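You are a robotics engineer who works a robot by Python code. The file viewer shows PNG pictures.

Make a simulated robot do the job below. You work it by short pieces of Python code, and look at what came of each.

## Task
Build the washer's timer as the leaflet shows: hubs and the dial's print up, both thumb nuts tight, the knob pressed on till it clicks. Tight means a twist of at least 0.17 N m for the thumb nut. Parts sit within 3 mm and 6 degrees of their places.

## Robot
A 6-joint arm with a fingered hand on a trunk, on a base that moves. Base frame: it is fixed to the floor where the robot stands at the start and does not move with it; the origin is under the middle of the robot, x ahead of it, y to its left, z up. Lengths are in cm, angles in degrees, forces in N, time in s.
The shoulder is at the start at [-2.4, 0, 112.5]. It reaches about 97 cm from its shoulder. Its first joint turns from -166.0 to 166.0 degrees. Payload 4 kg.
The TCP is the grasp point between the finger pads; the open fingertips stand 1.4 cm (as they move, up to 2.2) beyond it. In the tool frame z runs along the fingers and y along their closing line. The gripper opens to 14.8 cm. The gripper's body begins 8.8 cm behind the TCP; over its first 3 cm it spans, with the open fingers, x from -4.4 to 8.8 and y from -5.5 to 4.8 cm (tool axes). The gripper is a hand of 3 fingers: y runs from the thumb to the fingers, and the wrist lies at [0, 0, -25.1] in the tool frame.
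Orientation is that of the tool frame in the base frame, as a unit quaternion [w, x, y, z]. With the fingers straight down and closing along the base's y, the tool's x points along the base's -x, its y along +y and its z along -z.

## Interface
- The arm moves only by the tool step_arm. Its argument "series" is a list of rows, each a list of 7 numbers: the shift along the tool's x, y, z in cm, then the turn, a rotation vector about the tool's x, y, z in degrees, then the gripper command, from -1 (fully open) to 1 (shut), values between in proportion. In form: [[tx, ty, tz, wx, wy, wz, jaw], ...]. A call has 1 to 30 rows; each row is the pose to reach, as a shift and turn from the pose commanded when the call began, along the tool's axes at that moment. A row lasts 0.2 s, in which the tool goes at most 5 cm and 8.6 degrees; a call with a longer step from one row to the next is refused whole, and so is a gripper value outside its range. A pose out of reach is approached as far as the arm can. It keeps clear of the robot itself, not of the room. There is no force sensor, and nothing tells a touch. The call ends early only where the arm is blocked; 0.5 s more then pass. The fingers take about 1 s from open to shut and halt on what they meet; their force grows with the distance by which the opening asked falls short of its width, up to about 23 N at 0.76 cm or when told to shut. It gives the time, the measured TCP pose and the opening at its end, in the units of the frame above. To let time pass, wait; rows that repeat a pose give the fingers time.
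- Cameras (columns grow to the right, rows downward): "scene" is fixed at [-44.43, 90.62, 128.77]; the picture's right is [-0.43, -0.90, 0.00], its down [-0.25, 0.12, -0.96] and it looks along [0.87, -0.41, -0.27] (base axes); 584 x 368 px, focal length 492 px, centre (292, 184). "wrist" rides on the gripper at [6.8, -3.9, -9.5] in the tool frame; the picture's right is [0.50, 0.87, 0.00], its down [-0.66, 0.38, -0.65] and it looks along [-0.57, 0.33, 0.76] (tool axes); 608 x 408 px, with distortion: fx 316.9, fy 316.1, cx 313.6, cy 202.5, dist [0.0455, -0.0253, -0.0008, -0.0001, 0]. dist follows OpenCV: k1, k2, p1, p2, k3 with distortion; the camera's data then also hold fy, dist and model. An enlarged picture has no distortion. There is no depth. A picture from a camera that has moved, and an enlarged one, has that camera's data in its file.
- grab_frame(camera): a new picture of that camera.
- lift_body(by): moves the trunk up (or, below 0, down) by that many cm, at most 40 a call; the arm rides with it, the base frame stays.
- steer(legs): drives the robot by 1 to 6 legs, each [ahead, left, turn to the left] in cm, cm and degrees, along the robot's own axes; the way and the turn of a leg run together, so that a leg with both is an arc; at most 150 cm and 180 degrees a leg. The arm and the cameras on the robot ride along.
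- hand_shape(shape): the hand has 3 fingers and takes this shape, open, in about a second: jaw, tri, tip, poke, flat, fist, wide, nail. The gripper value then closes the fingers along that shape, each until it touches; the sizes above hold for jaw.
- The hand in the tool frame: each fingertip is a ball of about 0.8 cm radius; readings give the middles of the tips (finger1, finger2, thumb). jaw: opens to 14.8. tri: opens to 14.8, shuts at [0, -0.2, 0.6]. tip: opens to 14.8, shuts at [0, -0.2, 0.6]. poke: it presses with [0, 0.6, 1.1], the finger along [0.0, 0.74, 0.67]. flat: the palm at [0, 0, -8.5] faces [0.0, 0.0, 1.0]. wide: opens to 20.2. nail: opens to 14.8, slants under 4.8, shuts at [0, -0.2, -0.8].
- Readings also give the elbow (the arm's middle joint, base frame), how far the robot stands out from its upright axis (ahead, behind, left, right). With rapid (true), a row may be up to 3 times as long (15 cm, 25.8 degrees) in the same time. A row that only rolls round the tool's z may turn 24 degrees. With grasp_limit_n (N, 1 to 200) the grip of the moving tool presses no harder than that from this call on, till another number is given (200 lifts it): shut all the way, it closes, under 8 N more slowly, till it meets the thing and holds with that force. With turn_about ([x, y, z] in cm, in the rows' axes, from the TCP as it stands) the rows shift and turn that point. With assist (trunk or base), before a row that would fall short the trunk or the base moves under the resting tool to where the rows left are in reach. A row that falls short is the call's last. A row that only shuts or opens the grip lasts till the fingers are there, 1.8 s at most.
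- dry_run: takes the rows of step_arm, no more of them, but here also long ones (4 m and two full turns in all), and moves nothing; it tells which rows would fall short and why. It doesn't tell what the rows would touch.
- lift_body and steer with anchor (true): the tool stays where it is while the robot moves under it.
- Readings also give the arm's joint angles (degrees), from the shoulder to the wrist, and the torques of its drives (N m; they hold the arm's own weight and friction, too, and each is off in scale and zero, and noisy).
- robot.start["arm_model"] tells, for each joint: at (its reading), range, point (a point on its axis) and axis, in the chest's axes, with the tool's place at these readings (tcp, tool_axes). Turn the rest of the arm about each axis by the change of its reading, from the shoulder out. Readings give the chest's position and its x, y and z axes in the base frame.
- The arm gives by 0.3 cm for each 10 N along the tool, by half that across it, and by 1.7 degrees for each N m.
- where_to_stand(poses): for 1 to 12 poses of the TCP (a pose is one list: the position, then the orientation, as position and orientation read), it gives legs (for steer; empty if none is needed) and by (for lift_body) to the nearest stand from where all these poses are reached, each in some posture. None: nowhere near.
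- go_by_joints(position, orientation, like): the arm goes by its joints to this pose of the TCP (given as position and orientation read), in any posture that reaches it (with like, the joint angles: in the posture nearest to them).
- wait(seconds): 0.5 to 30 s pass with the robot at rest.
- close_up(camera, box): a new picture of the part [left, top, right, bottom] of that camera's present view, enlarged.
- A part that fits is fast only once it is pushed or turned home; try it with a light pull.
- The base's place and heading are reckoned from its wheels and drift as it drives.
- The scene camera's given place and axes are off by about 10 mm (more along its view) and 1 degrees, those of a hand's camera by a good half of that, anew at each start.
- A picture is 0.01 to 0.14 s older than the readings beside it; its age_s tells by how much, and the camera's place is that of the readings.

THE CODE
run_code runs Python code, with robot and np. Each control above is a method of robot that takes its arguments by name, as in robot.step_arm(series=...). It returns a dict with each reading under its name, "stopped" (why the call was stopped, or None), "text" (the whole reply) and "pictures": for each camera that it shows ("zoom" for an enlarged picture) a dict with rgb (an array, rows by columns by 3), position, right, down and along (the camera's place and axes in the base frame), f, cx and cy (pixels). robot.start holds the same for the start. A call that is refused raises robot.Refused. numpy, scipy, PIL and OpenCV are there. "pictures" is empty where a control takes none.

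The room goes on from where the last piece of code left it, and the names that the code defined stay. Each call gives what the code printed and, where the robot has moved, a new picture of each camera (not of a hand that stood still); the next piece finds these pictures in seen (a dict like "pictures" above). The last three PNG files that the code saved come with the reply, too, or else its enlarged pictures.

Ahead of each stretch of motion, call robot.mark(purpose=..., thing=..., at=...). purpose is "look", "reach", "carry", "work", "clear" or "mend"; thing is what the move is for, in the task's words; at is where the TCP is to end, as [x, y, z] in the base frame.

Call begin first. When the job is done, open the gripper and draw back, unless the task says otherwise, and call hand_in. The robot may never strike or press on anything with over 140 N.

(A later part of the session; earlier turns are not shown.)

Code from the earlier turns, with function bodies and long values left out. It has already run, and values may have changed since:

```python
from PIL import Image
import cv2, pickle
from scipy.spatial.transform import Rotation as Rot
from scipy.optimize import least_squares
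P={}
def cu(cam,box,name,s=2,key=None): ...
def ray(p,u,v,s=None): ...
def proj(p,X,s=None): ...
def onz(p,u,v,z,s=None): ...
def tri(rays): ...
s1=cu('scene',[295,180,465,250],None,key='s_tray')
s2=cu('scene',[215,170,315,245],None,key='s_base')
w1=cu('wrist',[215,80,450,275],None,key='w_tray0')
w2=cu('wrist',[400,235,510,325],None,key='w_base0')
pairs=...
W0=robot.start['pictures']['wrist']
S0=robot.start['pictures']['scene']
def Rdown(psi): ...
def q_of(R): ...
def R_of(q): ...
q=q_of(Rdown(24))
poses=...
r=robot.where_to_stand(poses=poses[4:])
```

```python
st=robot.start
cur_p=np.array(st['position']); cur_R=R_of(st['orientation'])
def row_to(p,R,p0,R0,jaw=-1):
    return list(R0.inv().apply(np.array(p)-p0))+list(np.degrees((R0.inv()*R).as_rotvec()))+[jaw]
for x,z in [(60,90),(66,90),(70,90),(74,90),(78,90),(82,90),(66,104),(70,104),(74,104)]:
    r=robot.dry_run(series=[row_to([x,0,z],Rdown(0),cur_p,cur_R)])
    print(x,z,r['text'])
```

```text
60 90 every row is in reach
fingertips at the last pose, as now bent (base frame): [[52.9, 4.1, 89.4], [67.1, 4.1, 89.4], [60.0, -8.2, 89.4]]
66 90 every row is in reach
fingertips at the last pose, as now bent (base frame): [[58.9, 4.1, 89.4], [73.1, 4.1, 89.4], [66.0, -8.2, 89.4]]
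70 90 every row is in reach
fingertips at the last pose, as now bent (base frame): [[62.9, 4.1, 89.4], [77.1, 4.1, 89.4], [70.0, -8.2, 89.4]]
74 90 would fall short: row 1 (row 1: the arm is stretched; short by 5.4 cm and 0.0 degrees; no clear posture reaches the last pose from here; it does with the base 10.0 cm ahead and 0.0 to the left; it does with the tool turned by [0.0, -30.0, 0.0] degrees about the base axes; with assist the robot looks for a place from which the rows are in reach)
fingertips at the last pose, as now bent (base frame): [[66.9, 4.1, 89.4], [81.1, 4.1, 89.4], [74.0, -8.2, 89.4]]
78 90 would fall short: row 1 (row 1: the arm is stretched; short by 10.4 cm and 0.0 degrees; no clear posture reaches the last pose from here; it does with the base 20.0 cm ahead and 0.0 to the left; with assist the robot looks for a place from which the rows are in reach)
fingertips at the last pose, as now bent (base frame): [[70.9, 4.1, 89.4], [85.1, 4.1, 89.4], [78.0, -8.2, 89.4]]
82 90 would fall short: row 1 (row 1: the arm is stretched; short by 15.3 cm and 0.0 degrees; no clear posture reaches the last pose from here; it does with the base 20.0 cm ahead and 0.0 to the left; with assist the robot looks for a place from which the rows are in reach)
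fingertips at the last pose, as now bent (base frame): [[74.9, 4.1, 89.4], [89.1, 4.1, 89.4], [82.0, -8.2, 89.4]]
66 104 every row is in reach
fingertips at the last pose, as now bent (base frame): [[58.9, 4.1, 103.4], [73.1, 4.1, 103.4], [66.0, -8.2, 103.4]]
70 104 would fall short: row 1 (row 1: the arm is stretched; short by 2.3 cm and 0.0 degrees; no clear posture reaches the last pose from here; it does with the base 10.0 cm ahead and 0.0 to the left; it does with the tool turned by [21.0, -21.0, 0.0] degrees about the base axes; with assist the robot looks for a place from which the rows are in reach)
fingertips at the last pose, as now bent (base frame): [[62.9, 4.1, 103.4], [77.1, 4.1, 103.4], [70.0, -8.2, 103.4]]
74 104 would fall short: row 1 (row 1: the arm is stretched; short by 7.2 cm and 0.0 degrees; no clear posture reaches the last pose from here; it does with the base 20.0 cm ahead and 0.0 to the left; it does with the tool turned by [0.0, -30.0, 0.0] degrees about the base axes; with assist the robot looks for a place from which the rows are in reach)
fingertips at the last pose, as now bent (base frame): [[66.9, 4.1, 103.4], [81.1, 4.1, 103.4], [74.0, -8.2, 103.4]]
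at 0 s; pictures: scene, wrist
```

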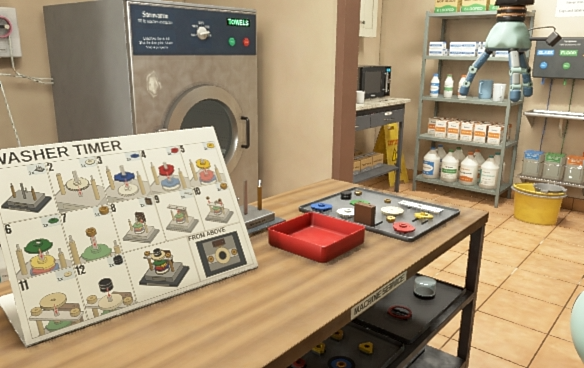

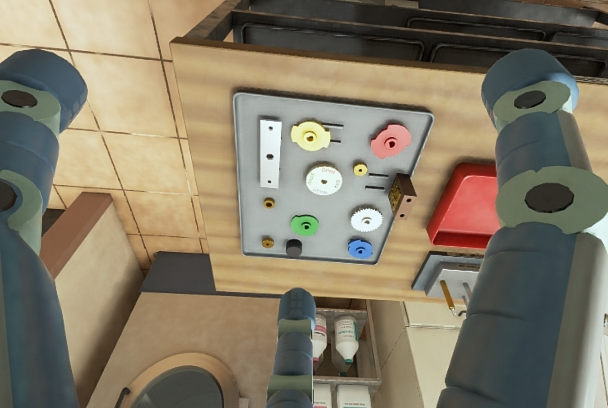

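```python
th=np.radians(23.75); U=np.array([np.cos(th),np.sin(th),0]); V=np.array([-np.sin(th),np.cos(th),0])
def uv(X): return np.array([np.dot(X,U),np.dot(X,V),X[2]])
def xy(u,v,z): return U*u+V*v+np.array([0,0,z])
for u,v,z in [(68,24,92),(72,24,92),(74,24,92),(76,24,92),(78,24,92),(80,24,92),(82,24,92),(78,24,100),(78,10,92)]:
    r=robot.where_to_stand(poses=[list(xy(u,v,z))+q])
    L=r['legs']
    print(u,v,z,L,r['by'], uv(np.array([L[0][0],L[0][1],0])) if L else None)
for k in [(215,290),(141,292),(157,251),(213,254),(400,299),(315,300),(365,298)]:
    print(k,uv(onz(W0,*k,0)))
```

```text
68 24 92 [[0.0, 15.0, 0.0]] 0.0 [ 6.041 13.73   0.   ]
72 24 92 [[0.0, 15.0, 0.0], [0.0, 0.0, -15.0]] 0.0 [ 6.041 13.73   0.   ]
74 24 92 [[97.5, 75.0, 0.0]] 0.0 [119.449  29.381   0.   ]
76 24 92 [[112.5, 37.5, 0.0]] 0.0 [118.076 -10.985   0.   ]
78 24 92 [[112.5, 37.5, 0.0]] 0.0 [118.076 -10.985   0.   ]
80 24 92 [[112.5, 37.5, 0.0]] 0.0 [118.076 -10.985   0.   ]
82 24 92 [[112.5, 37.5, 0.0]] 0.0 [118.076 -10.985   0.   ]
78 24 100 [[112.5, 37.5, 0.0]] 0.0 [118.076 -10.985   0.   ]
78 10 92 [[105.0, 60.0, 0.0]] 0.0 [120.273  12.63    0.   ]
(215, 290) [226.325 -63.003   0.   ]
(141, 292) [ 233.801 -115.034    0.   ]
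(157, 251) [186.95  -94.704   0.   ]
(213, 254) [186.386 -60.673   0.   ]
(400, 299) [223.501  71.26    0.   ]
(315, 300) [231.847   9.231   0.   ]
(365, 298) [225.168  45.472   0.   ]
at 0 s; pictures: scene, wrist
```

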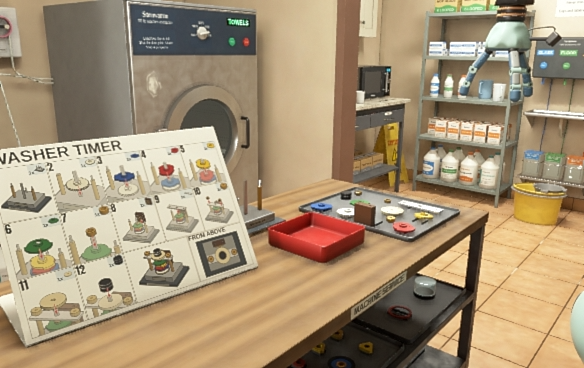

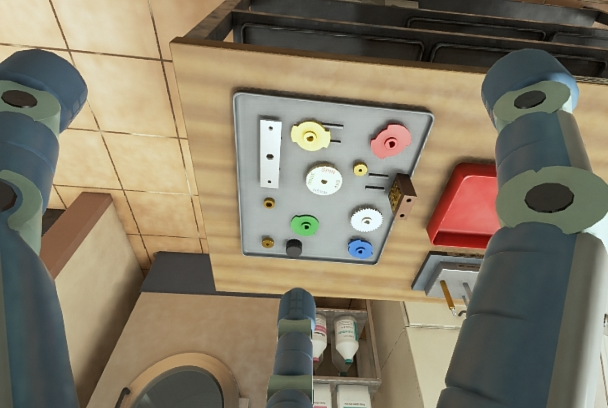

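```python
for nm,k in [('bucket',(537,224)),('bucketL',(514,216)),('bucketR',(560,222)),('shelf f1',(497,208)),('shelf f2',(413,190)),('sign',(408,182)),('table2 leg',(398,194))]:
    print(nm,uv(onz(S0,*k,0)))
for nm,k in [('wall end',(110,194)),('wall end2',(113,203)),('wall',(145,272))]:
    print(nm,uv(onz(W0,*k,0)))
pa=cu('wrist',[0,150,304,354],'a.png',key='w_floorL')
pb=cu('wrist',[200,204,504,408],'b.png',key='w_floorR')
pc=cu('scene',[300,140,584,319],'c.png',key='s_floor')
```

```text
bucket [  83.021 -279.112    0.   ]
bucketL [ 101.769 -286.379    0.   ]
bucketR [  71.161 -295.039    0.   ]
shelf f1 [ 118.638 -297.567    0.   ]
shelf f2 [ 195.179 -299.728    0.   ]
sign [ 211.837 -321.44     0.   ]
table2 leg [ 199.361 -279.502    0.   ]
wall end [ 142.315 -109.259    0.   ]
wall end2 [ 148.676 -109.603    0.   ]
wall [ 209.634 -106.917    0.   ]
at 0 s; pictures: a.png, b.png, c.png
```

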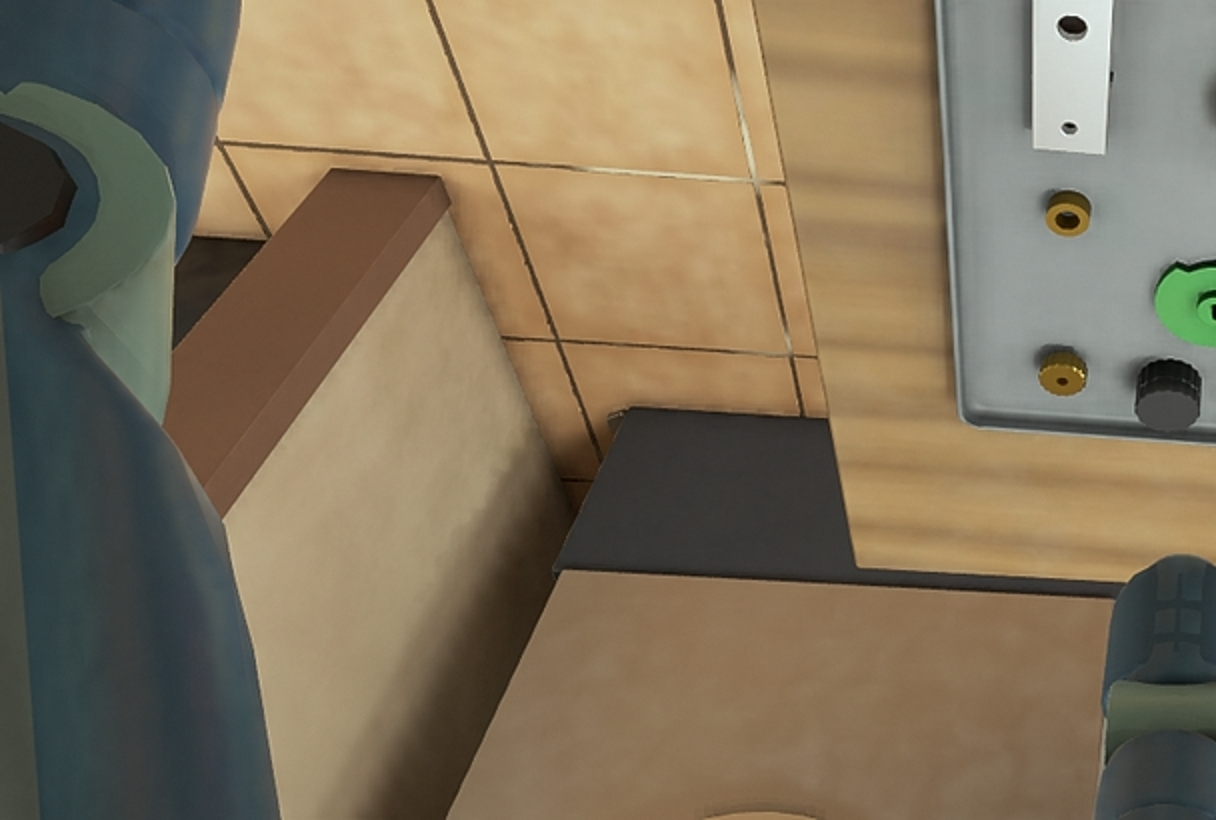

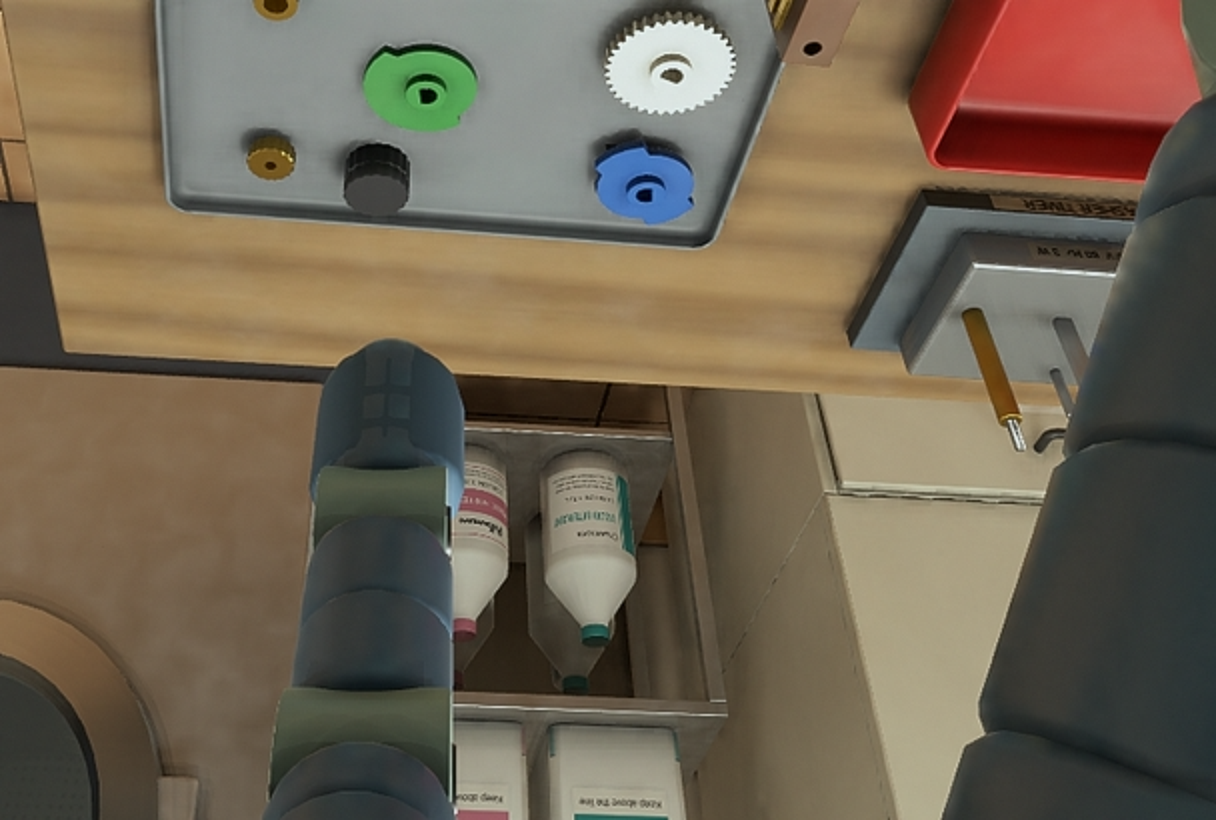

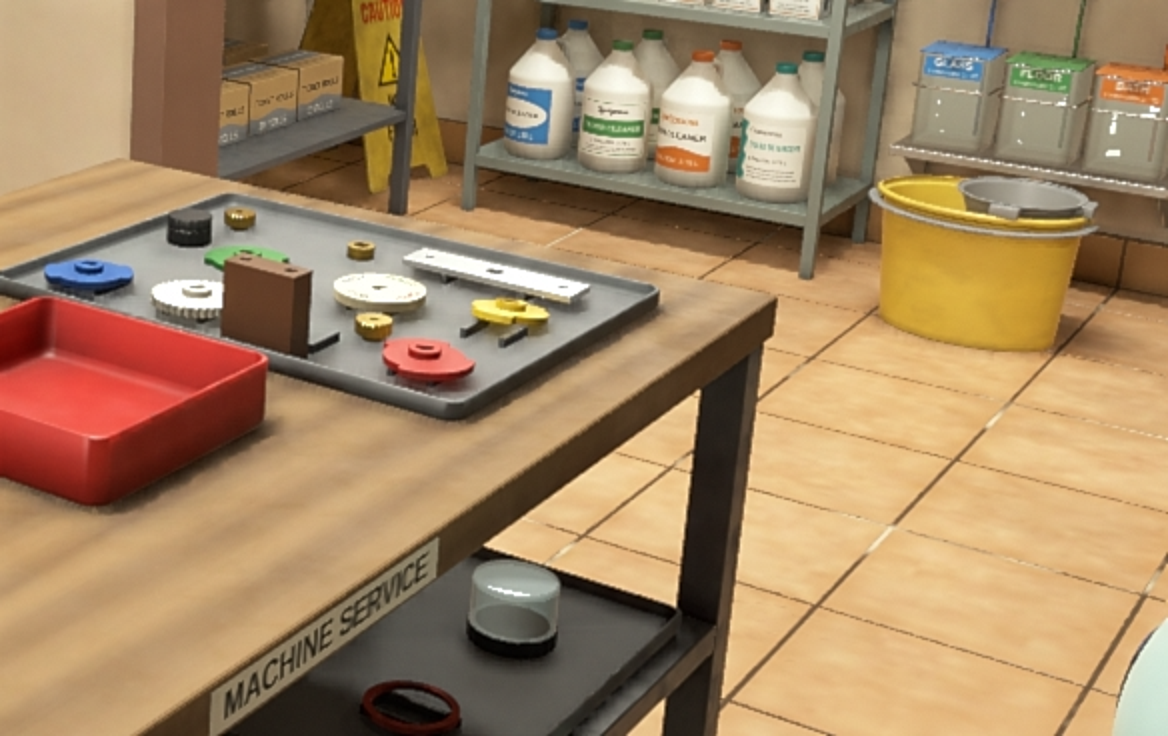

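```python
w3=cu('wrist',[150,0,608,200],None,key='w_edge')
s3=cu('scene',[440,0,584,110],None,key='s_hand')
def adj(p,dp,dr):
    R=Rot.from_rotvec(np.radians(dr)); o=dict(p)
    o['position']=np.array(p['position'])+dp
    for k in ['right','down','along']: o[k]=R.apply(p[k])
    return o
obs={k:[(s1,a,'s'),(w1,b,'w')] for k,(a,b) in pairs.items()}
for k,(a,b) in {'post top':((531,100),(607,731)),'post sh':((531,158),(585,666)),'post foot':((532,390),(497,421)),'corner':((679,415),(503,313)),'corner2':((788,490),(398,180))}.items():
    obs[k]=[(s2,a,'s'),(w2,b,'w')]
obs['tn']=[(pc,(776,298),'s'),(w3,(57,139),'w')]
obs['tf']=[(pc,(123,158),'s'),(pa,(857,566),'w')]
keys=list(obs)
X0=np.array([tri([ray(p,*a) for p,a,_ in obs[k]])[0] for k in keys])
tips=np.array(st['position'])+R_of(st['orientation']).apply(np.array(st['fingertips']))
def res(x):
    cs=x[:6]; cw=x[6:12]; X=dict(zip(keys,x[12:].reshape(-1,3)))
    r=list(cs[:3]/1.0)+list(cs[3:]/0.7)+list(cw[:3]/0.4)+list(cw[3:]/0.4)
    for k in keys:
        for p,a,c in obs[k]:
            cc=cs if c=='s' else cw
            r+=list((proj(adj(p,cc[:3],cc[3:]),X[k])[0]-a)/1.5)
    for a,b in [('tn','tf'),('red','blue'),('plateh1','plateh2'),('blk1','blk2'),('nut1','nut2')]:
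        r.append((X[a][2]-X[b][2])/0.03)
    r+=list((X['post top'][:2]-X['post foot'][:2])/0.05)
    # fingertip balls in the scene camera
    r+=list(((proj(adj(s3,cs[:3],cs[3:]),tips)-np.array([[707,646],[363,612],[794,618]]))/6).ravel())
    return np.array(r)
sol=least_squares(res,np.r_[np.zeros(12),X0.ravel()])
print(sol.x[:12],sol.cost)
XB=dict(zip(keys,sol.x[12:].reshape(-1,3)))
for k in keys: print(k,XB[k],uv(XB[k]))
print(proj(s3,tips))
CS=sol.x[:6].copy()
```

```text
[-0.486 -0.424  0.74  -0.905 -0.173 -0.177  0.19   0.145 -0.439 -0.218  0.108 -0.106] 7.754069710665238
red [42.973 18.233 89.669] [46.677 -0.618 89.669]
blue [64.859 28.261 89.665] [70.748 -0.254 89.665]
gear [57.667 24.495 89.727] [62.649 -0.805 89.727]
dial [53.888 13.311 89.367] [54.686 -9.52  89.367]
yellow [48.182  7.51  89.48 ] [ 47.126 -12.531  89.48 ]
green [64.782 16.093 88.985] [ 65.778 -11.361  88.985]
nut1 [49.205 17.148 89.328] [51.944 -4.122 89.328]
nut2 [72.382 11.781 89.326] [ 70.997 -18.368  89.326]
spacer [63.231  7.799 88.94 ] [ 61.017 -18.327  88.94 ]
knob [71.073 16.763 89.971] [ 71.805 -13.281  89.971]
plate [54.04   3.828 89.217] [ 51.005 -18.261  89.217]
plateh1 [49.683  1.928 89.205] [ 46.252 -18.245  89.205]
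plateh2 [58.483  5.744 89.201] [ 55.844 -18.296  89.201]
blk1 [47.793 24.461 93.736] [53.597  3.141 93.736]
blk2 [50.76  25.666 93.735] [56.798  3.049 93.735]
post top [62.744 46.967 98.696] [76.346 17.719 98.696]
post sh [62.73  46.985 97.209] [76.34  17.741 97.209]
post foot [62.726 46.972 91.097] [76.332 17.731 91.097]
corner [59.751 44.252 91.037] [72.514 16.44  91.037]
corner2 [59.208 41.489 88.848] [70.903 14.129 88.848]
tn [ 46.192 -13.254  87.561] [ 36.942 -30.735  87.561]
tf [94.72   8.661 87.566] [ 90.186 -30.22   87.566]
[[754.914 572.089]
 [406.104 543.301]
 [836.323 543.671]]
at 0 s; pictures: 051_zoom.png, 052_zoom.png
```

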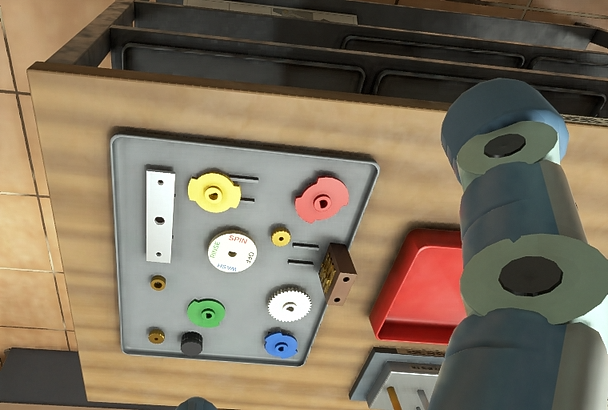

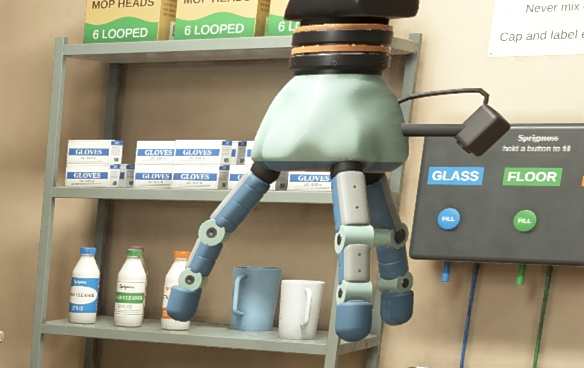

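```python
def ws(poses):
    r=robot.where_to_stand(poses=poses); L=r['legs']
    print(L,r['by'], uv(np.array([L[0][0],L[0][1],0])) if L else None)
for psi in [24,204]:
    q=q_of(Rdown(psi))
    T=[list(xy(76.3,22.5,92))+q,list(xy(76.3,22.5,104))+q,list(xy(80.5,22.5,101))+q]
    Pp={k:list(XB[k]+[0,0,0.3])+q for k in ['red','yellow','plate','nut2','blue','nut1']}
    ws(T+list(Pp.values()))
    ws(T+[Pp[k] for k in ['plate','nut2','blue','nut1']])
    ws(T+[Pp[k] for k in ['red']])
    ws(T+[Pp[k] for k in ['yellow']])
```

```text
None None None
[[112.5, 37.5, 0.0], [0.0, 0.0, -60.0]] 0.0 [118.076 -10.985   0.   ]
None None None
None None None
None None None
[[112.5, 37.5, 0.0], [0.0, 0.0, -60.0]] 0.0 [118.076 -10.985   0.   ]
None None None
None None None
at 0 s; pictures: scene, wrist
```

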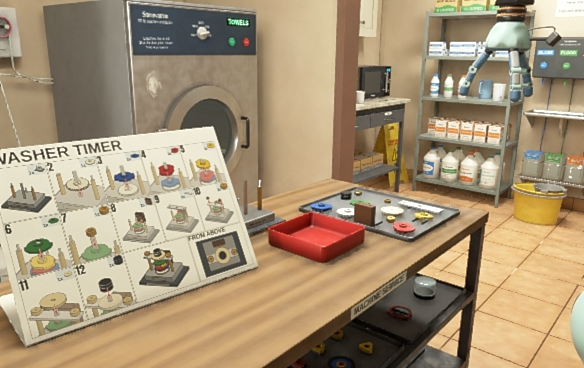

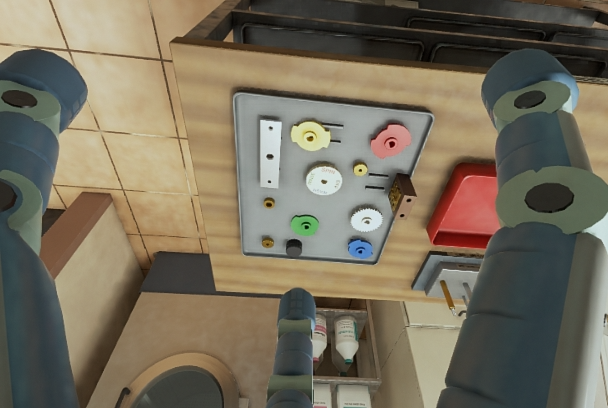

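```python
for u,v in [(-2,-95),(-2,-118),(20,-135),(45,-135),(95,-135)]:
    ws([list(xy(u,v,92))+q_of(Rdown(-60))])
w2a=adj(w2,sol.x[6:9],sol.x[9:12])
print('pin',uv(onz(w2a,684,555,91.09)),'shaft',uv(onz(w2a,703,443,91.09)),uv(onz(w2a,683,434,91.09)),uv(onz(w2a,720,435,91.09)))
def leg(a,b):
    h0=np.radians(a[2]); dth=np.radians(b[2]-a[2])
    d=np.array(b[:2],float)-a[:2]; d=np.array([[np.cos(h0),np.sin(h0)],[-np.sin(h0),np.cos(h0)]])@d
    if abs(dth)>1e-6:
        Vm=np.array([[np.sin(dth),-(1-np.cos(dth))],[1-np.cos(dth),np.sin(dth)]])/dth
        d=np.linalg.solve(Vm,d)
    return [round(float(d[0]),1),round(float(d[1]),1),round(b[2]-a[2],1)]
wp=[(0,0,-23.65),(-2,-50,-45),(26,-75,-65),(101,-71,-90),(126,-45,-90),(124,-6,-90)]
legs=[leg(a,b) for a,b in zip(wp,wp[1:])]; print(legs)
```

```text
[[15.0, -37.5, 0.0]] 0.0 [ -1.373 -40.365   0.   ]
[[22.5, -60.0, 0.0]] 0.0 [ -3.57 -63.98   0.  ]
[[45.0, -67.5, 0.0]] 0.0 [ 14.004 -79.907   0.   ]
[[60.0, -67.5, 0.0]] 0.0 [ 27.733 -85.948   0.   ]
[[97.5, -52.5, 0.0]] 0.0 [ 68.099 -87.322   0.   ]
pin [80.984 24.124 91.09 ] shaft [76.594 22.71  91.09 ] [76.311 22.115 91.09 ] [76.256 22.968 91.09 ]
[[26.7, -42.7, -21.4], [36.7, 8.6, -20], [12.4, 74.7, -25], [-26.0, 25.0, 0], [-39.0, -2.0, 0]]
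at 0 s; pictures: scene, wrist
```

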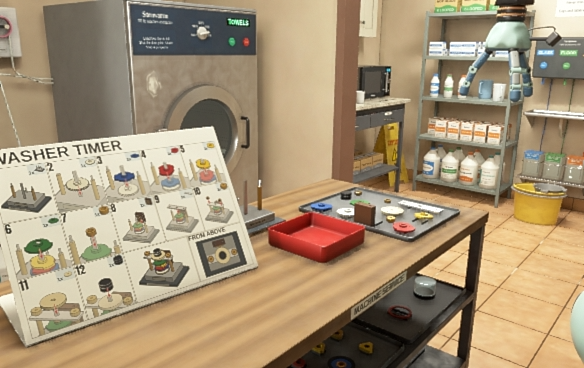

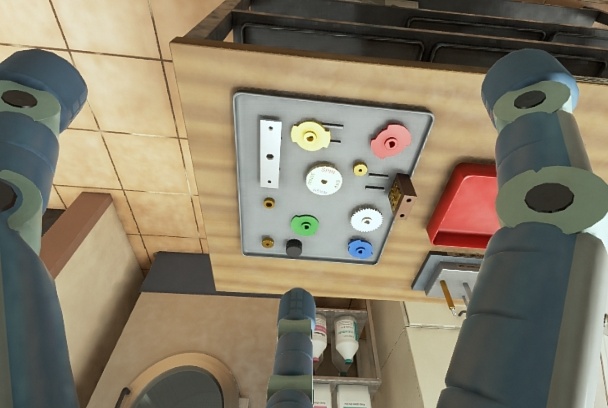

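```python
from PIL import ImageDraw
def zoom_at(cam,view,X,fac=6,key=None,name=None):
    # view: dict of the present full picture
    c=proj(view,X,s=1)[0]; H,Wd=view['rgb'].shape[:2]
    w=Wd/fac; h=H/fac
    l=min(max(c[0]-w/2,0),Wd-w); t=min(max(c[1]-h/2,0),H-h)
    return cu(cam,[float(l),float(t),float(l+w),float(t+h)],name,key=key)
def ortho(p,C,half=3.5,n=400,ax=(U,V)):
    # picture right = ax[0], picture up = ax[1]
    g=(np.arange(n)+0.5)/n*2*half-half
    a,b=np.meshgrid(g,-g)
    X=np.array(C)+a.reshape(-1,1)*ax[0]+b.reshape(-1,1)*ax[1]
    px=proj(p,X,s=1)-0.5
    return cv2.remap(p['rgb'],px[:,0].reshape(n,n).astype(np.float32),px[:,1].reshape(n,n).astype(np.float32),cv2.INTER_CUBIC)
CW0=sol.x[6:12].copy()
W0a=adj(W0,CW0[:3],CW0[3:])
tiles=[]
for k in ['gear','blue','red','yellow','green','dial']:
    p=zoom_at('wrist',W0a,XB[k],key='w0_'+k)
    tiles.append(ortho(adj(p,CW0[:3],CW0[3:]),XB[k]))
Image.fromarray(np.vstack([np.hstack(tiles[:3]),np.hstack(tiles[3:])])).save('a.png')
for k in ['nut1','nut2','spacer','knob','blk1','plate']:
    zoom_at('wrist',W0a,XB[k],key='w0_'+k)
Image.fromarray(np.vstack([np.hstack([P['w0_'+k]['rgb'] for k in ks]) for ks in (['nut1','spacer'],['knob','blk1'])])).save('b.png')
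S0a=adj(S0,CS[:3],CS[3:])
for k in ['nut2','gear','dial','blue','red']:
    zoom_at('scene',S0a,XB[k],key='s0_'+k)
zoom_at('scene',S0a,xy(76.4,22.5,95),key='s0_timer')
Image.fromarray(np.vstack([np.hstack([P['s0_'+k]['rgb'] for k in ks]) for ks in (['nut2','gear'],['dial','timer'])])).save('c.png')
```

```text
at 0 s; pictures: a.png, b.png, c.png
```

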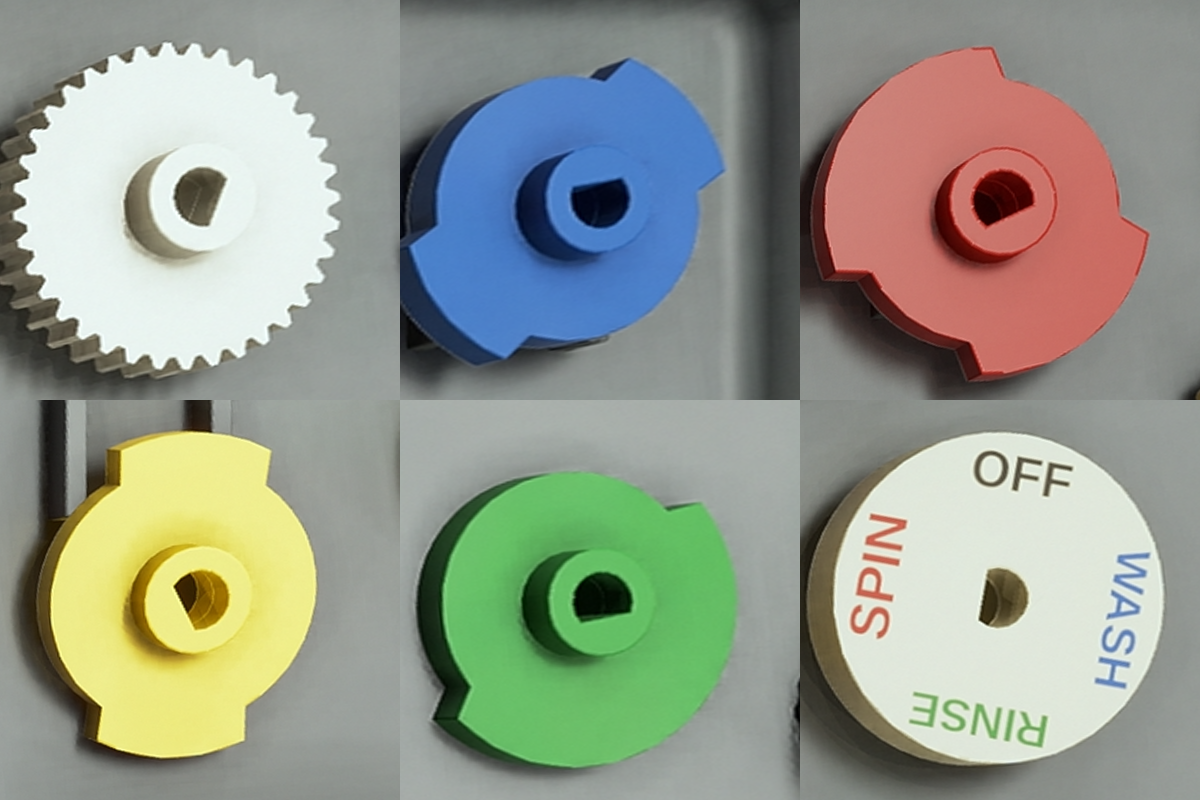

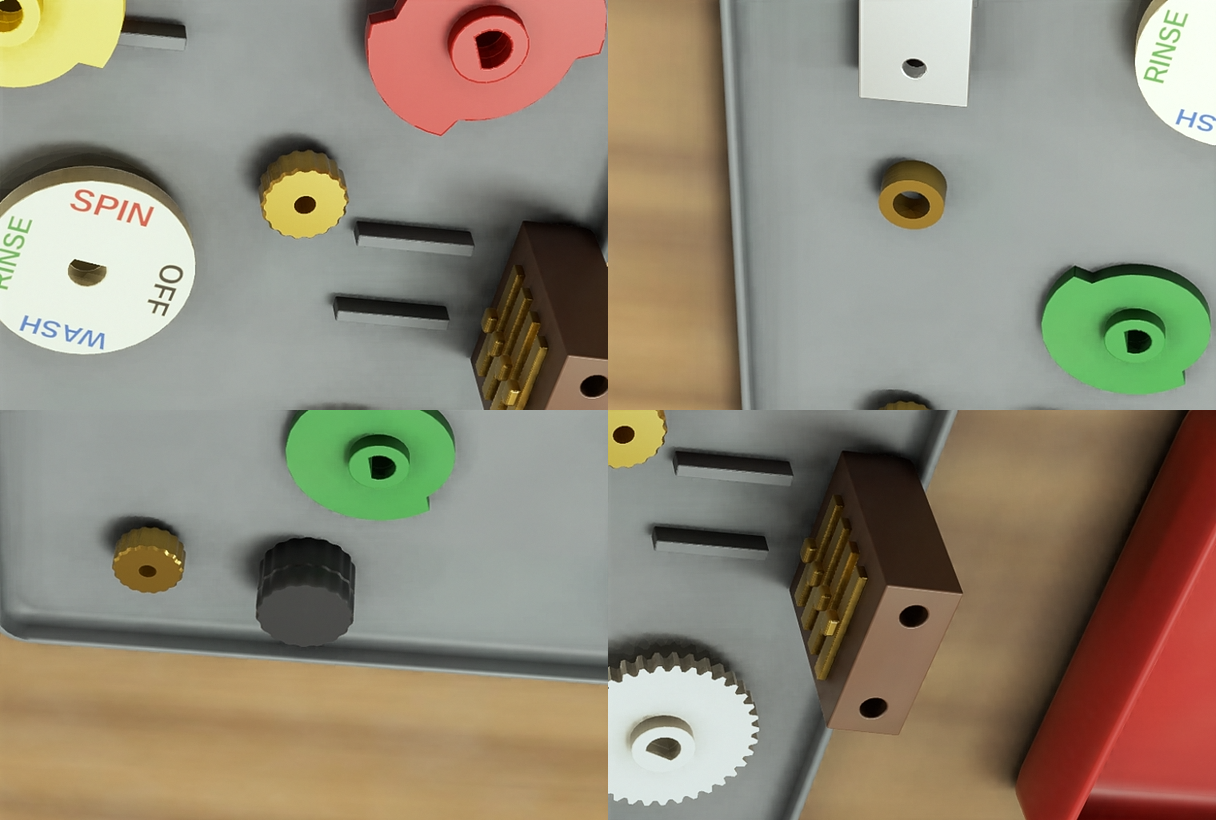

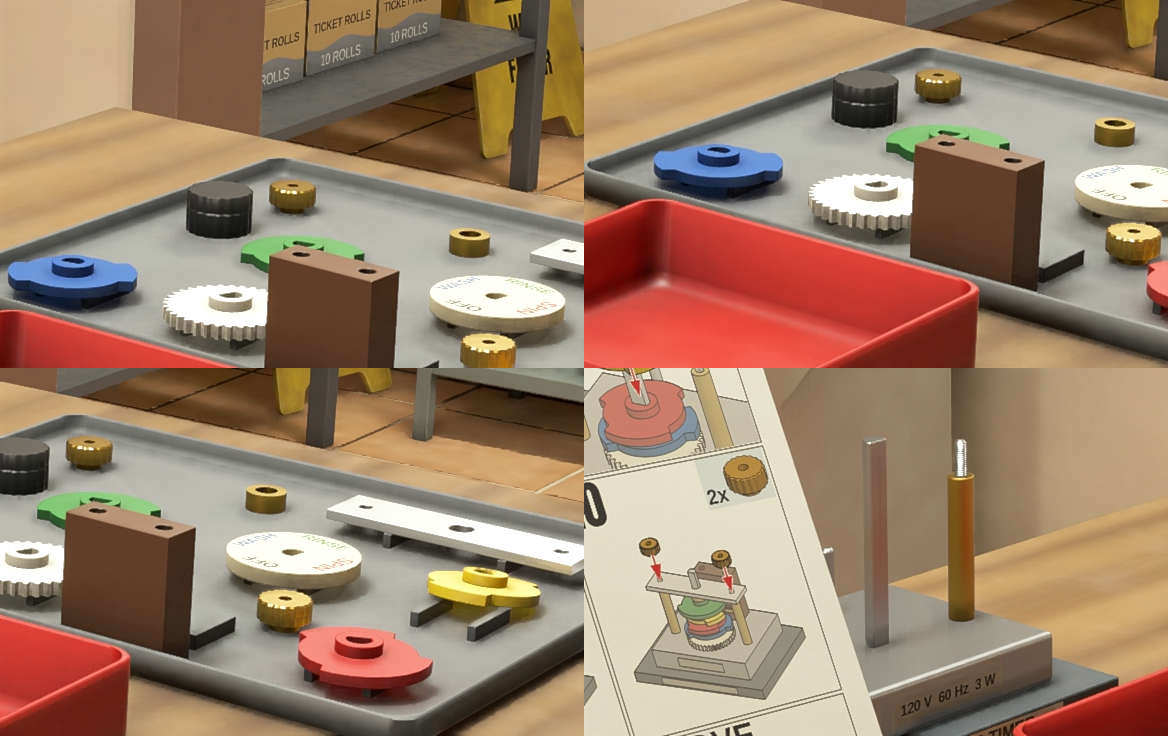

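```python
robot.mark(purpose='reach',thing='gear',at=[float(x) for x in xy(124.5,-40.6,121.3)])
r=robot.steer(legs=legs)
print(r['text'])
```

```text
time_s: 17.6
position: [132.67, 10.67, 121.39]
orientation: [0.0, 0.569, 0.822, 0.001]
gripper_width: 14.78
shape: jaw
fingertips: [[7.16, 4.13, 0.61], [-7.09, 4.14, 0.66], [-0.07, -8.26, 0.6]]
joint angles: [-0.9, -9.7, 0.0, 104.5, -0.1, 77.6, -89.0]
joint torques: [-0.33, -10.13, -0.9, -6.72, 0.11, 0.12, -0.13]
elbow: [119.81, 42.86, 150.03]
trunk travel left (down, up): [-27.5, 4.2]
robot x, y, heading: [120.46, 42.69, -69.4]
stands out: [42.8, 27.8, 34.1, 26.0]
chest position: [118.14, 47.83, 112.85]
chest axes: [[0.3487, -0.9279, -0.1318], [0.9361, 0.3518, 0.0], [0.0463, -0.1234, 0.9913]]
at 18 s; pictures: scene, wrist
```

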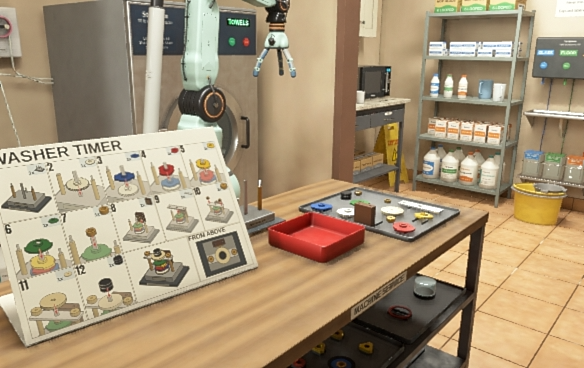

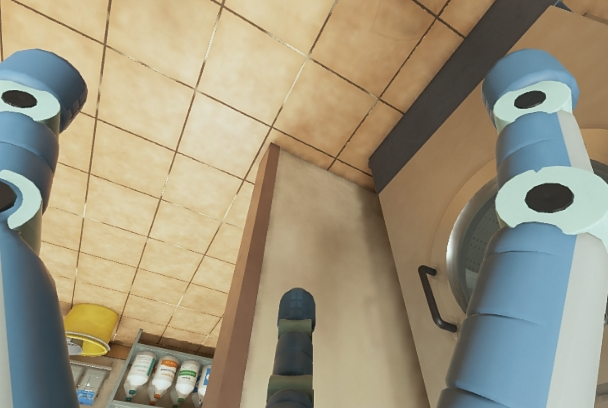

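```python
last=r
pw=cu('wrist',[200,80,440,240],'a.png',key='w_wall')
ps=cu('scene',[225,10,335,80],'b.png',key='s_hand2')
ps2=cu('scene',[130,0,330,260],'c.png')
tips=np.array(r['position'])+R_of(r['orientation']).apply(np.array(r['fingertips']))
print(proj(adj(ps,CS[:3],CS[3:]),tips))
paa=adj(pa,CW0[:3],CW0[3:])
for k in [(440,177),(330,169),(630,407),(491,161),(557,340)]: print(k,uv(onz(paa,*k,0)))
```

```text
[[352.481 658.607]
 [628.413 651.539]
 [737.242 668.618]]
(440, 177) [ 141.216 -109.111    0.   ]
(330, 169) [ 141.365 -123.057    0.   ]
(630, 407) [185.828 -93.752   0.   ]
(491, 161) [ 137.708 -101.674    0.   ]
(557, 340) [ 171.555 -101.356    0.   ]
at 18 s; pictures: a.png, b.png, c.png
```

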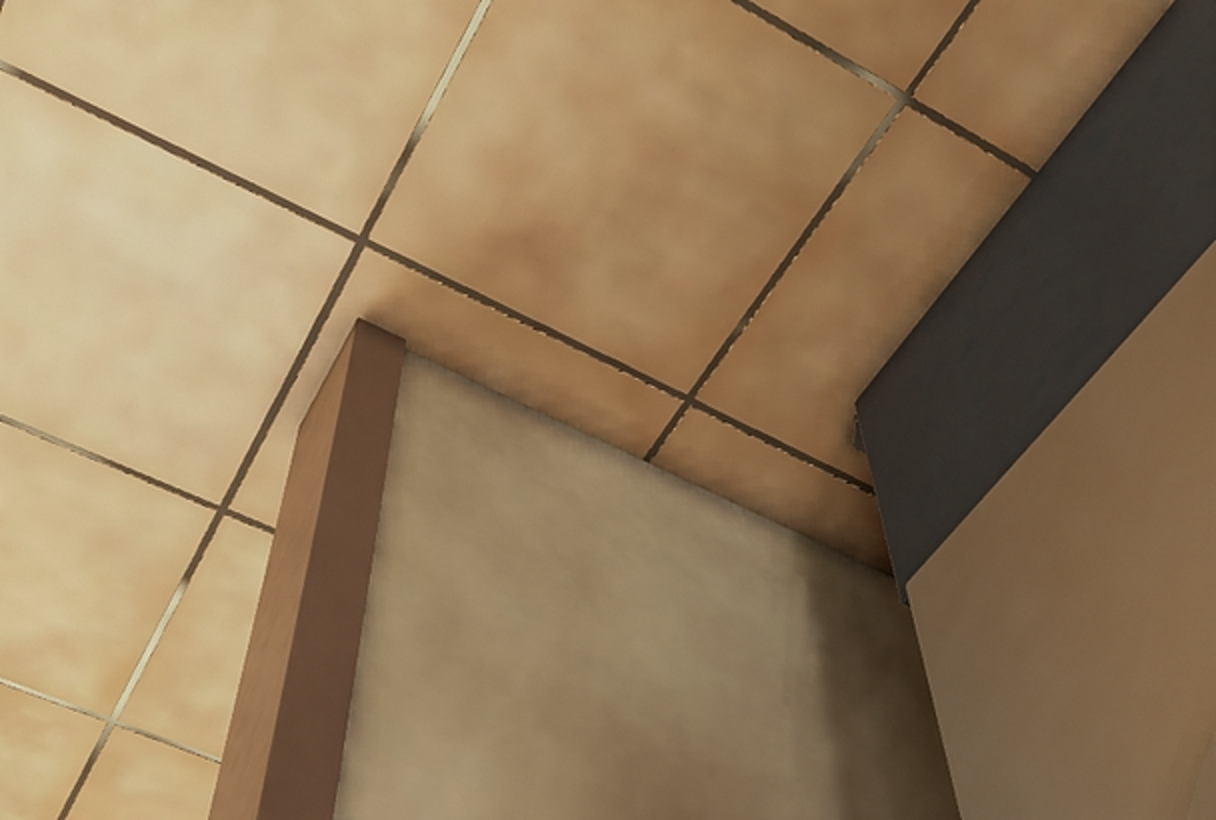

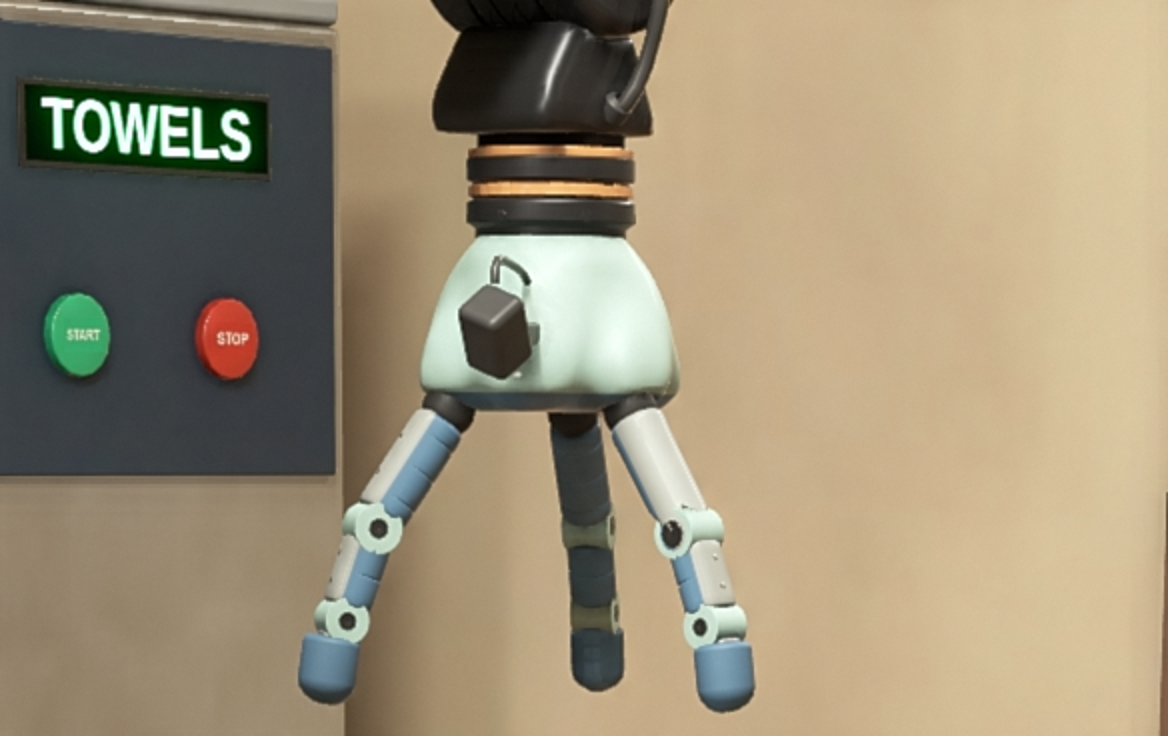

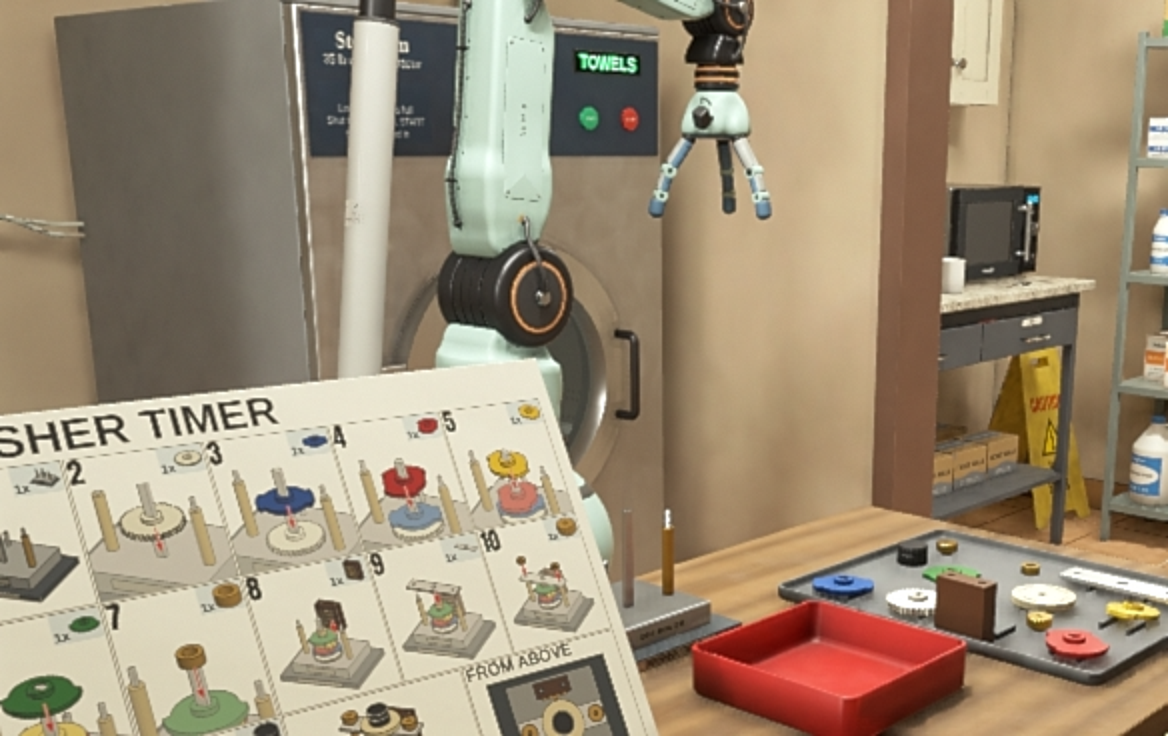

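```python
R0=R_of(st['orientation'])
def adjw_simple(p,q):
    Rq=R_of(q); return adj(p,(Rq*R0.inv()).apply(CW0[:3]),(Rq*R0.inv()).apply(CW0[3:]))
pwa=adjw_simple(pw,last['orientation'])
A=np.array([onz(pwa,*k,0)[:2] for k in [(359,318),(857,402),(361,241),(690,400)]])
B=np.array([onz(paa,*k,0)[:2] for k in [(440,177),(630,407),(491,161),(557,340)]])
a0,b0=A.mean(0),B.mean(0)
ang=np.arctan2(np.sum(np.cross(A-a0,B-b0)),np.sum((A-a0)*(B-b0)))
R2=np.array([[np.cos(ang),-np.sin(ang)],[np.sin(ang),np.cos(ang)]])
print(np.degrees(ang),b0-a0,(A-a0)@R2.T+b0-B)
rb=R2@(np.array(last['robot x, y, heading'][:2])-a0)+b0
print('true base',uv(np.r_[rb,0]),-69.4+np.degrees(ang)-23.75)
print('true tcp',R2@(np.array(last['position'][:2])-a0)+b0, last['position'])
```

```text
2.9246915787241226 [0.235 5.467] [[-0.366  0.001]
 [-0.088  0.022]
 [ 0.151 -0.119]
 [ 0.303  0.095]]
true base [124.96   -6.148   0.   ] -90.22530842127588
true tcp [130.681  13.345] [132.67, 10.67, 121.39]
at 18 s; pictures: none, as the robot has not moved
```

```python
pba=adj(pb,CW0[:3],CW0[3:])
for k in [(63,351),(320,368),(670,386),(815,394),(1060,404)]: print('far edge',uv(onz(pba,*k,87.56)))
XT={k:uv(v) for k,v in XB.items()}   # table frame
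U0,V0=U.copy(),V.copy()
TH=23.75-np.degrees(ang); O=np.r_[R2.T@(-b0)+a0,0]
def setframe(TH_,O_):
    global TH,O,U,V
    TH=TH_;O=np.array(O_,float); t=np.radians(TH); U=np.array([np.cos(t),np.sin(t),0]); V=np.array([-np.sin(t),np.cos(t),0])
setframe(TH,O)
def uv(X): X=np.array(X)-O; return np.array([X@U,X@V,X[2]])
def xy(u,v,z): return O+U*u+V*v+np.array([0,0,z])
def RL(L): return Rdown(L-30+TH)       # L: where the hand camera looks, table frame
def Lof(R):
    a=R.apply([-1,0,0]); return np.degrees(np.arctan2(a[1],a[0]))+30-TH
def g_of(w): return float(np.clip(1-2*w/14.8,-1,1))
from scipy.interpolate import CubicSpline, PchipInterpolator
class S: pass
S.p=np.array(last['position']); S.R=R_of(last['orientation']); S.g=-1.0; S.r=last
S.L=Lof(S.R)
LOG=[]
def brief(r):
    R=R_of(r['orientation']); z=R.apply([0,0,1])
    print('t',r['time_s'],'uvz',uv(r['position']),'L %.2f'%(Lof(R)%360),'tilt',np.degrees([z@U,z@V]),'err',uv(r['position'])-uv(S.p),'w',r['gripper_width'],'stop',r['stopped'])
    print('  tips',r['fingertips'],'j',r['joint angles'],'tq',r['joint torques'],'trunk',r['trunk travel left (down, up)'])
def send(poses,gs,quiet=False,**kw):
    rows=[row_to(p,R,S.p,S.R,g) for (p,R),g in zip(poses,gs)]
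    rows=[[float(x) for x in row] for row in rows]
    r=robot.step_arm(series=rows,**kw)
    S.p=np.array(poses[-1][0],float); S.R=poses[-1][1]; S.g=gs[-1]; S.r=r
    LOG.append((S.p.copy(),S.R,{k:v for k,v in r.items() if k!='pictures'}))
    if r['stopped'] or 'short' in r['text']: print(r['text'])
    if not quiet: brief(r)
    return r
def tiltR(tu,tv):
    # lean the tool's z toward +u by tu and toward +v by tv (degrees)
    return Rot.from_rotvec(np.radians(tv*U-tu*V))
S.t=np.zeros(2)
def plan(wps,w=None,v=4.0,om=7.5,ramp=2.0):
    # wps: [u,v,z,L(,tu,tv)] ; smooth path from the commanded pose
    K=[np.r_[uv(S.p),S.L,S.t]]+[np.r_[x,np.zeros(6-len(x))] for x in wps]
    K=np.array(K,float)
    d=np.maximum(np.linalg.norm(np.diff(K[:,:3],axis=0),axis=1)/v,np.linalg.norm(np.diff(K[:,3:],axis=0),axis=1)/om)+1e-6
    s=np.r_[0,np.cumsum(d)]
    f=PchipInterpolator(s,K) if len(K)>2 else (lambda t:K[0]+np.outer(np.array(t)/s[-1],K[1]-K[0]))
    ss=np.linspace(0,s[-1],400); Q=f(ss)
    c=np.r_[0,np.cumsum(np.maximum(np.linalg.norm(np.diff(Q[:,:3],axis=0),axis=1)/v,np.linalg.norm(np.diff(Q[:,3:],axis=0),axis=1)/om)+1e-9)]
    n=max(1,int(np.ceil(c[-1]+min(ramp,c[-1]))))
    i=np.arange(n)+0.5; vel=np.minimum(1,np.minimum(i,n-i)/max(ramp,1e-3)); t=np.cumsum(vel)/vel.sum()
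    Q=f(np.interp(t*c[-1],c,ss))
    g1=S.g if w is None else g_of(w)
    gs=[S.g+(g1-S.g)*min(1,x/0.7) for x in t]
    return Q,gs
def pose(k): return (xy(*k[:3]),tiltR(k[4],k[5])*RL(k[3]))
def go(wps,w=None,dry=False,quiet=False,v=4.0,om=7.5,ramp=2.0,**kw):
    Q,gs=plan(wps,w,v,om,ramp)
    if dry:
        print(len(Q),robot.dry_run(series=[[float(x) for x in row_to(*pose(k),S.p,S.R,g)] for k,g in list(zip(Q,gs))[-30:]])['text']); return
    for i in range(0,len(Q),30):
        r=send([pose(k) for k in Q[i:i+30]],gs[i:i+30],quiet=quiet or i+30<len(Q),**kw)
        S.L=Q[i:i+30][-1][3]; S.t=Q[i:i+30][-1][4:].copy()
        if r['stopped']: break
    return r
def mark(purpose,thing,k): robot.mark(purpose=purpose,thing=thing,at=[round(float(x),1) for x in xy(*k[:3])])
S.L=S.L%360
print(uv(S.p),S.L)
wps=[[98,-33,117,262],[72,-1,106,217]]
go(wps,w=3.0,dry=True)
r=robot.hand_shape(shape='nail'); print(r['fingertips'],r['gripper_width'])
mark('reach','gear',wps[-1])
r=go(wps,w=3.0)
```

```text
far edge [ 90.342 -30.316  87.56 ]
far edge [ 90.456 -15.437  87.56 ]
far edge [90.074  5.418 87.56 ]
far edge [89.97  14.266 87.56 ]
far edge [89.416 29.338 87.56 ]
[124.989 -40.417 121.39 ] 299.7916875908545
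21 every row is in reach
fingertips at the last pose, as now bent (base frame): [[77.4, 28.3, 105.4], [64.8, 21.6, 105.4], [65.3, 35.8, 105.4]]
[[7.16, 4.13, 0.61], [-7.09, 4.14, 0.66], [-0.07, -8.26, 0.6]] 14.78
t 23.1 uvz [ 72.029  -0.757 106.04 ] L 216.94 tilt [ 0.086 -0.241] err [0.029 0.243 0.04 ] w 2.94 stop None
  tips [[2.0, 1.06, -0.82], [-2.05, 1.16, -0.92], [0.01, -2.28, -0.88]] j [95.3, 27.8, 0.0, 91.0, 8.7, 62.4, -106.6] tq [2.29, -19.9, -0.93, -6.02, 0.01, -0.02, -0.05] trunk [-27.5, 4.2]
at 23 s; pictures: scene, wrist
```

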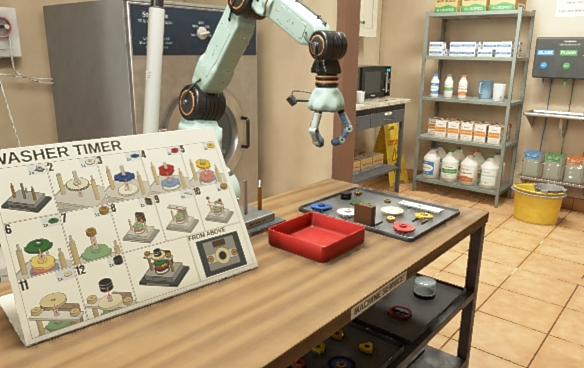

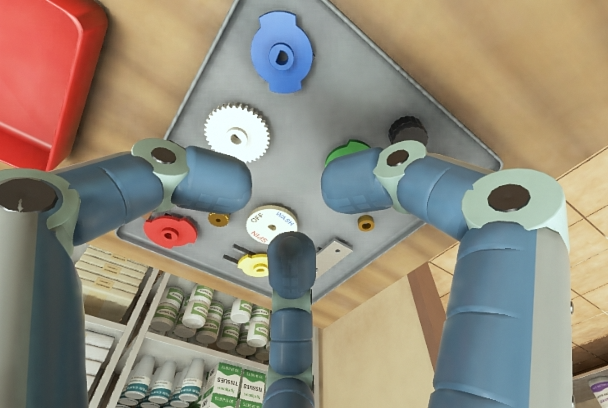

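```python
Wv=seen['wrist']; Sv=seen['scene']
ps=cu('scene',[280,85,377,150],'a.png',key='s_hand3')
pf=cu('wrist',[170,110,410,300],'b.png',key='w_f1')
Wa=adjw_simple(Wv,S.r['orientation'])
for k in ['gear','blue','red','dial','yellow','spacer','knob']:
    print(k,proj(Wa,xy(*XT[k]),s=1))
tips=np.array(S.r['position'])+R_of(S.r['orientation']).apply(np.array(S.r['fingertips']))
print(proj(pf,tips),proj(adjw_simple(pf,S.r['orientation']),tips))
pg=cu('wrist',[180,0,420,175],'c.png',key='w_g1')
```

```text
gear [[251.88  144.691]]
blue [[298.042  66.264]]
red [[181.968 239.335]]
dial [[284.162 230.822]]
yellow [[271.507 273.196]]
spacer [[377.03  229.429]]
knob [[422.743 147.275]]
[[952.037 288.326]
 [704.719 598.592]
 [454.693 298.132]] [[963.789 302.328]
 [705.32  623.176]
 [442.862 312.638]]
at 23 s; pictures: a.png, b.png, c.png
```

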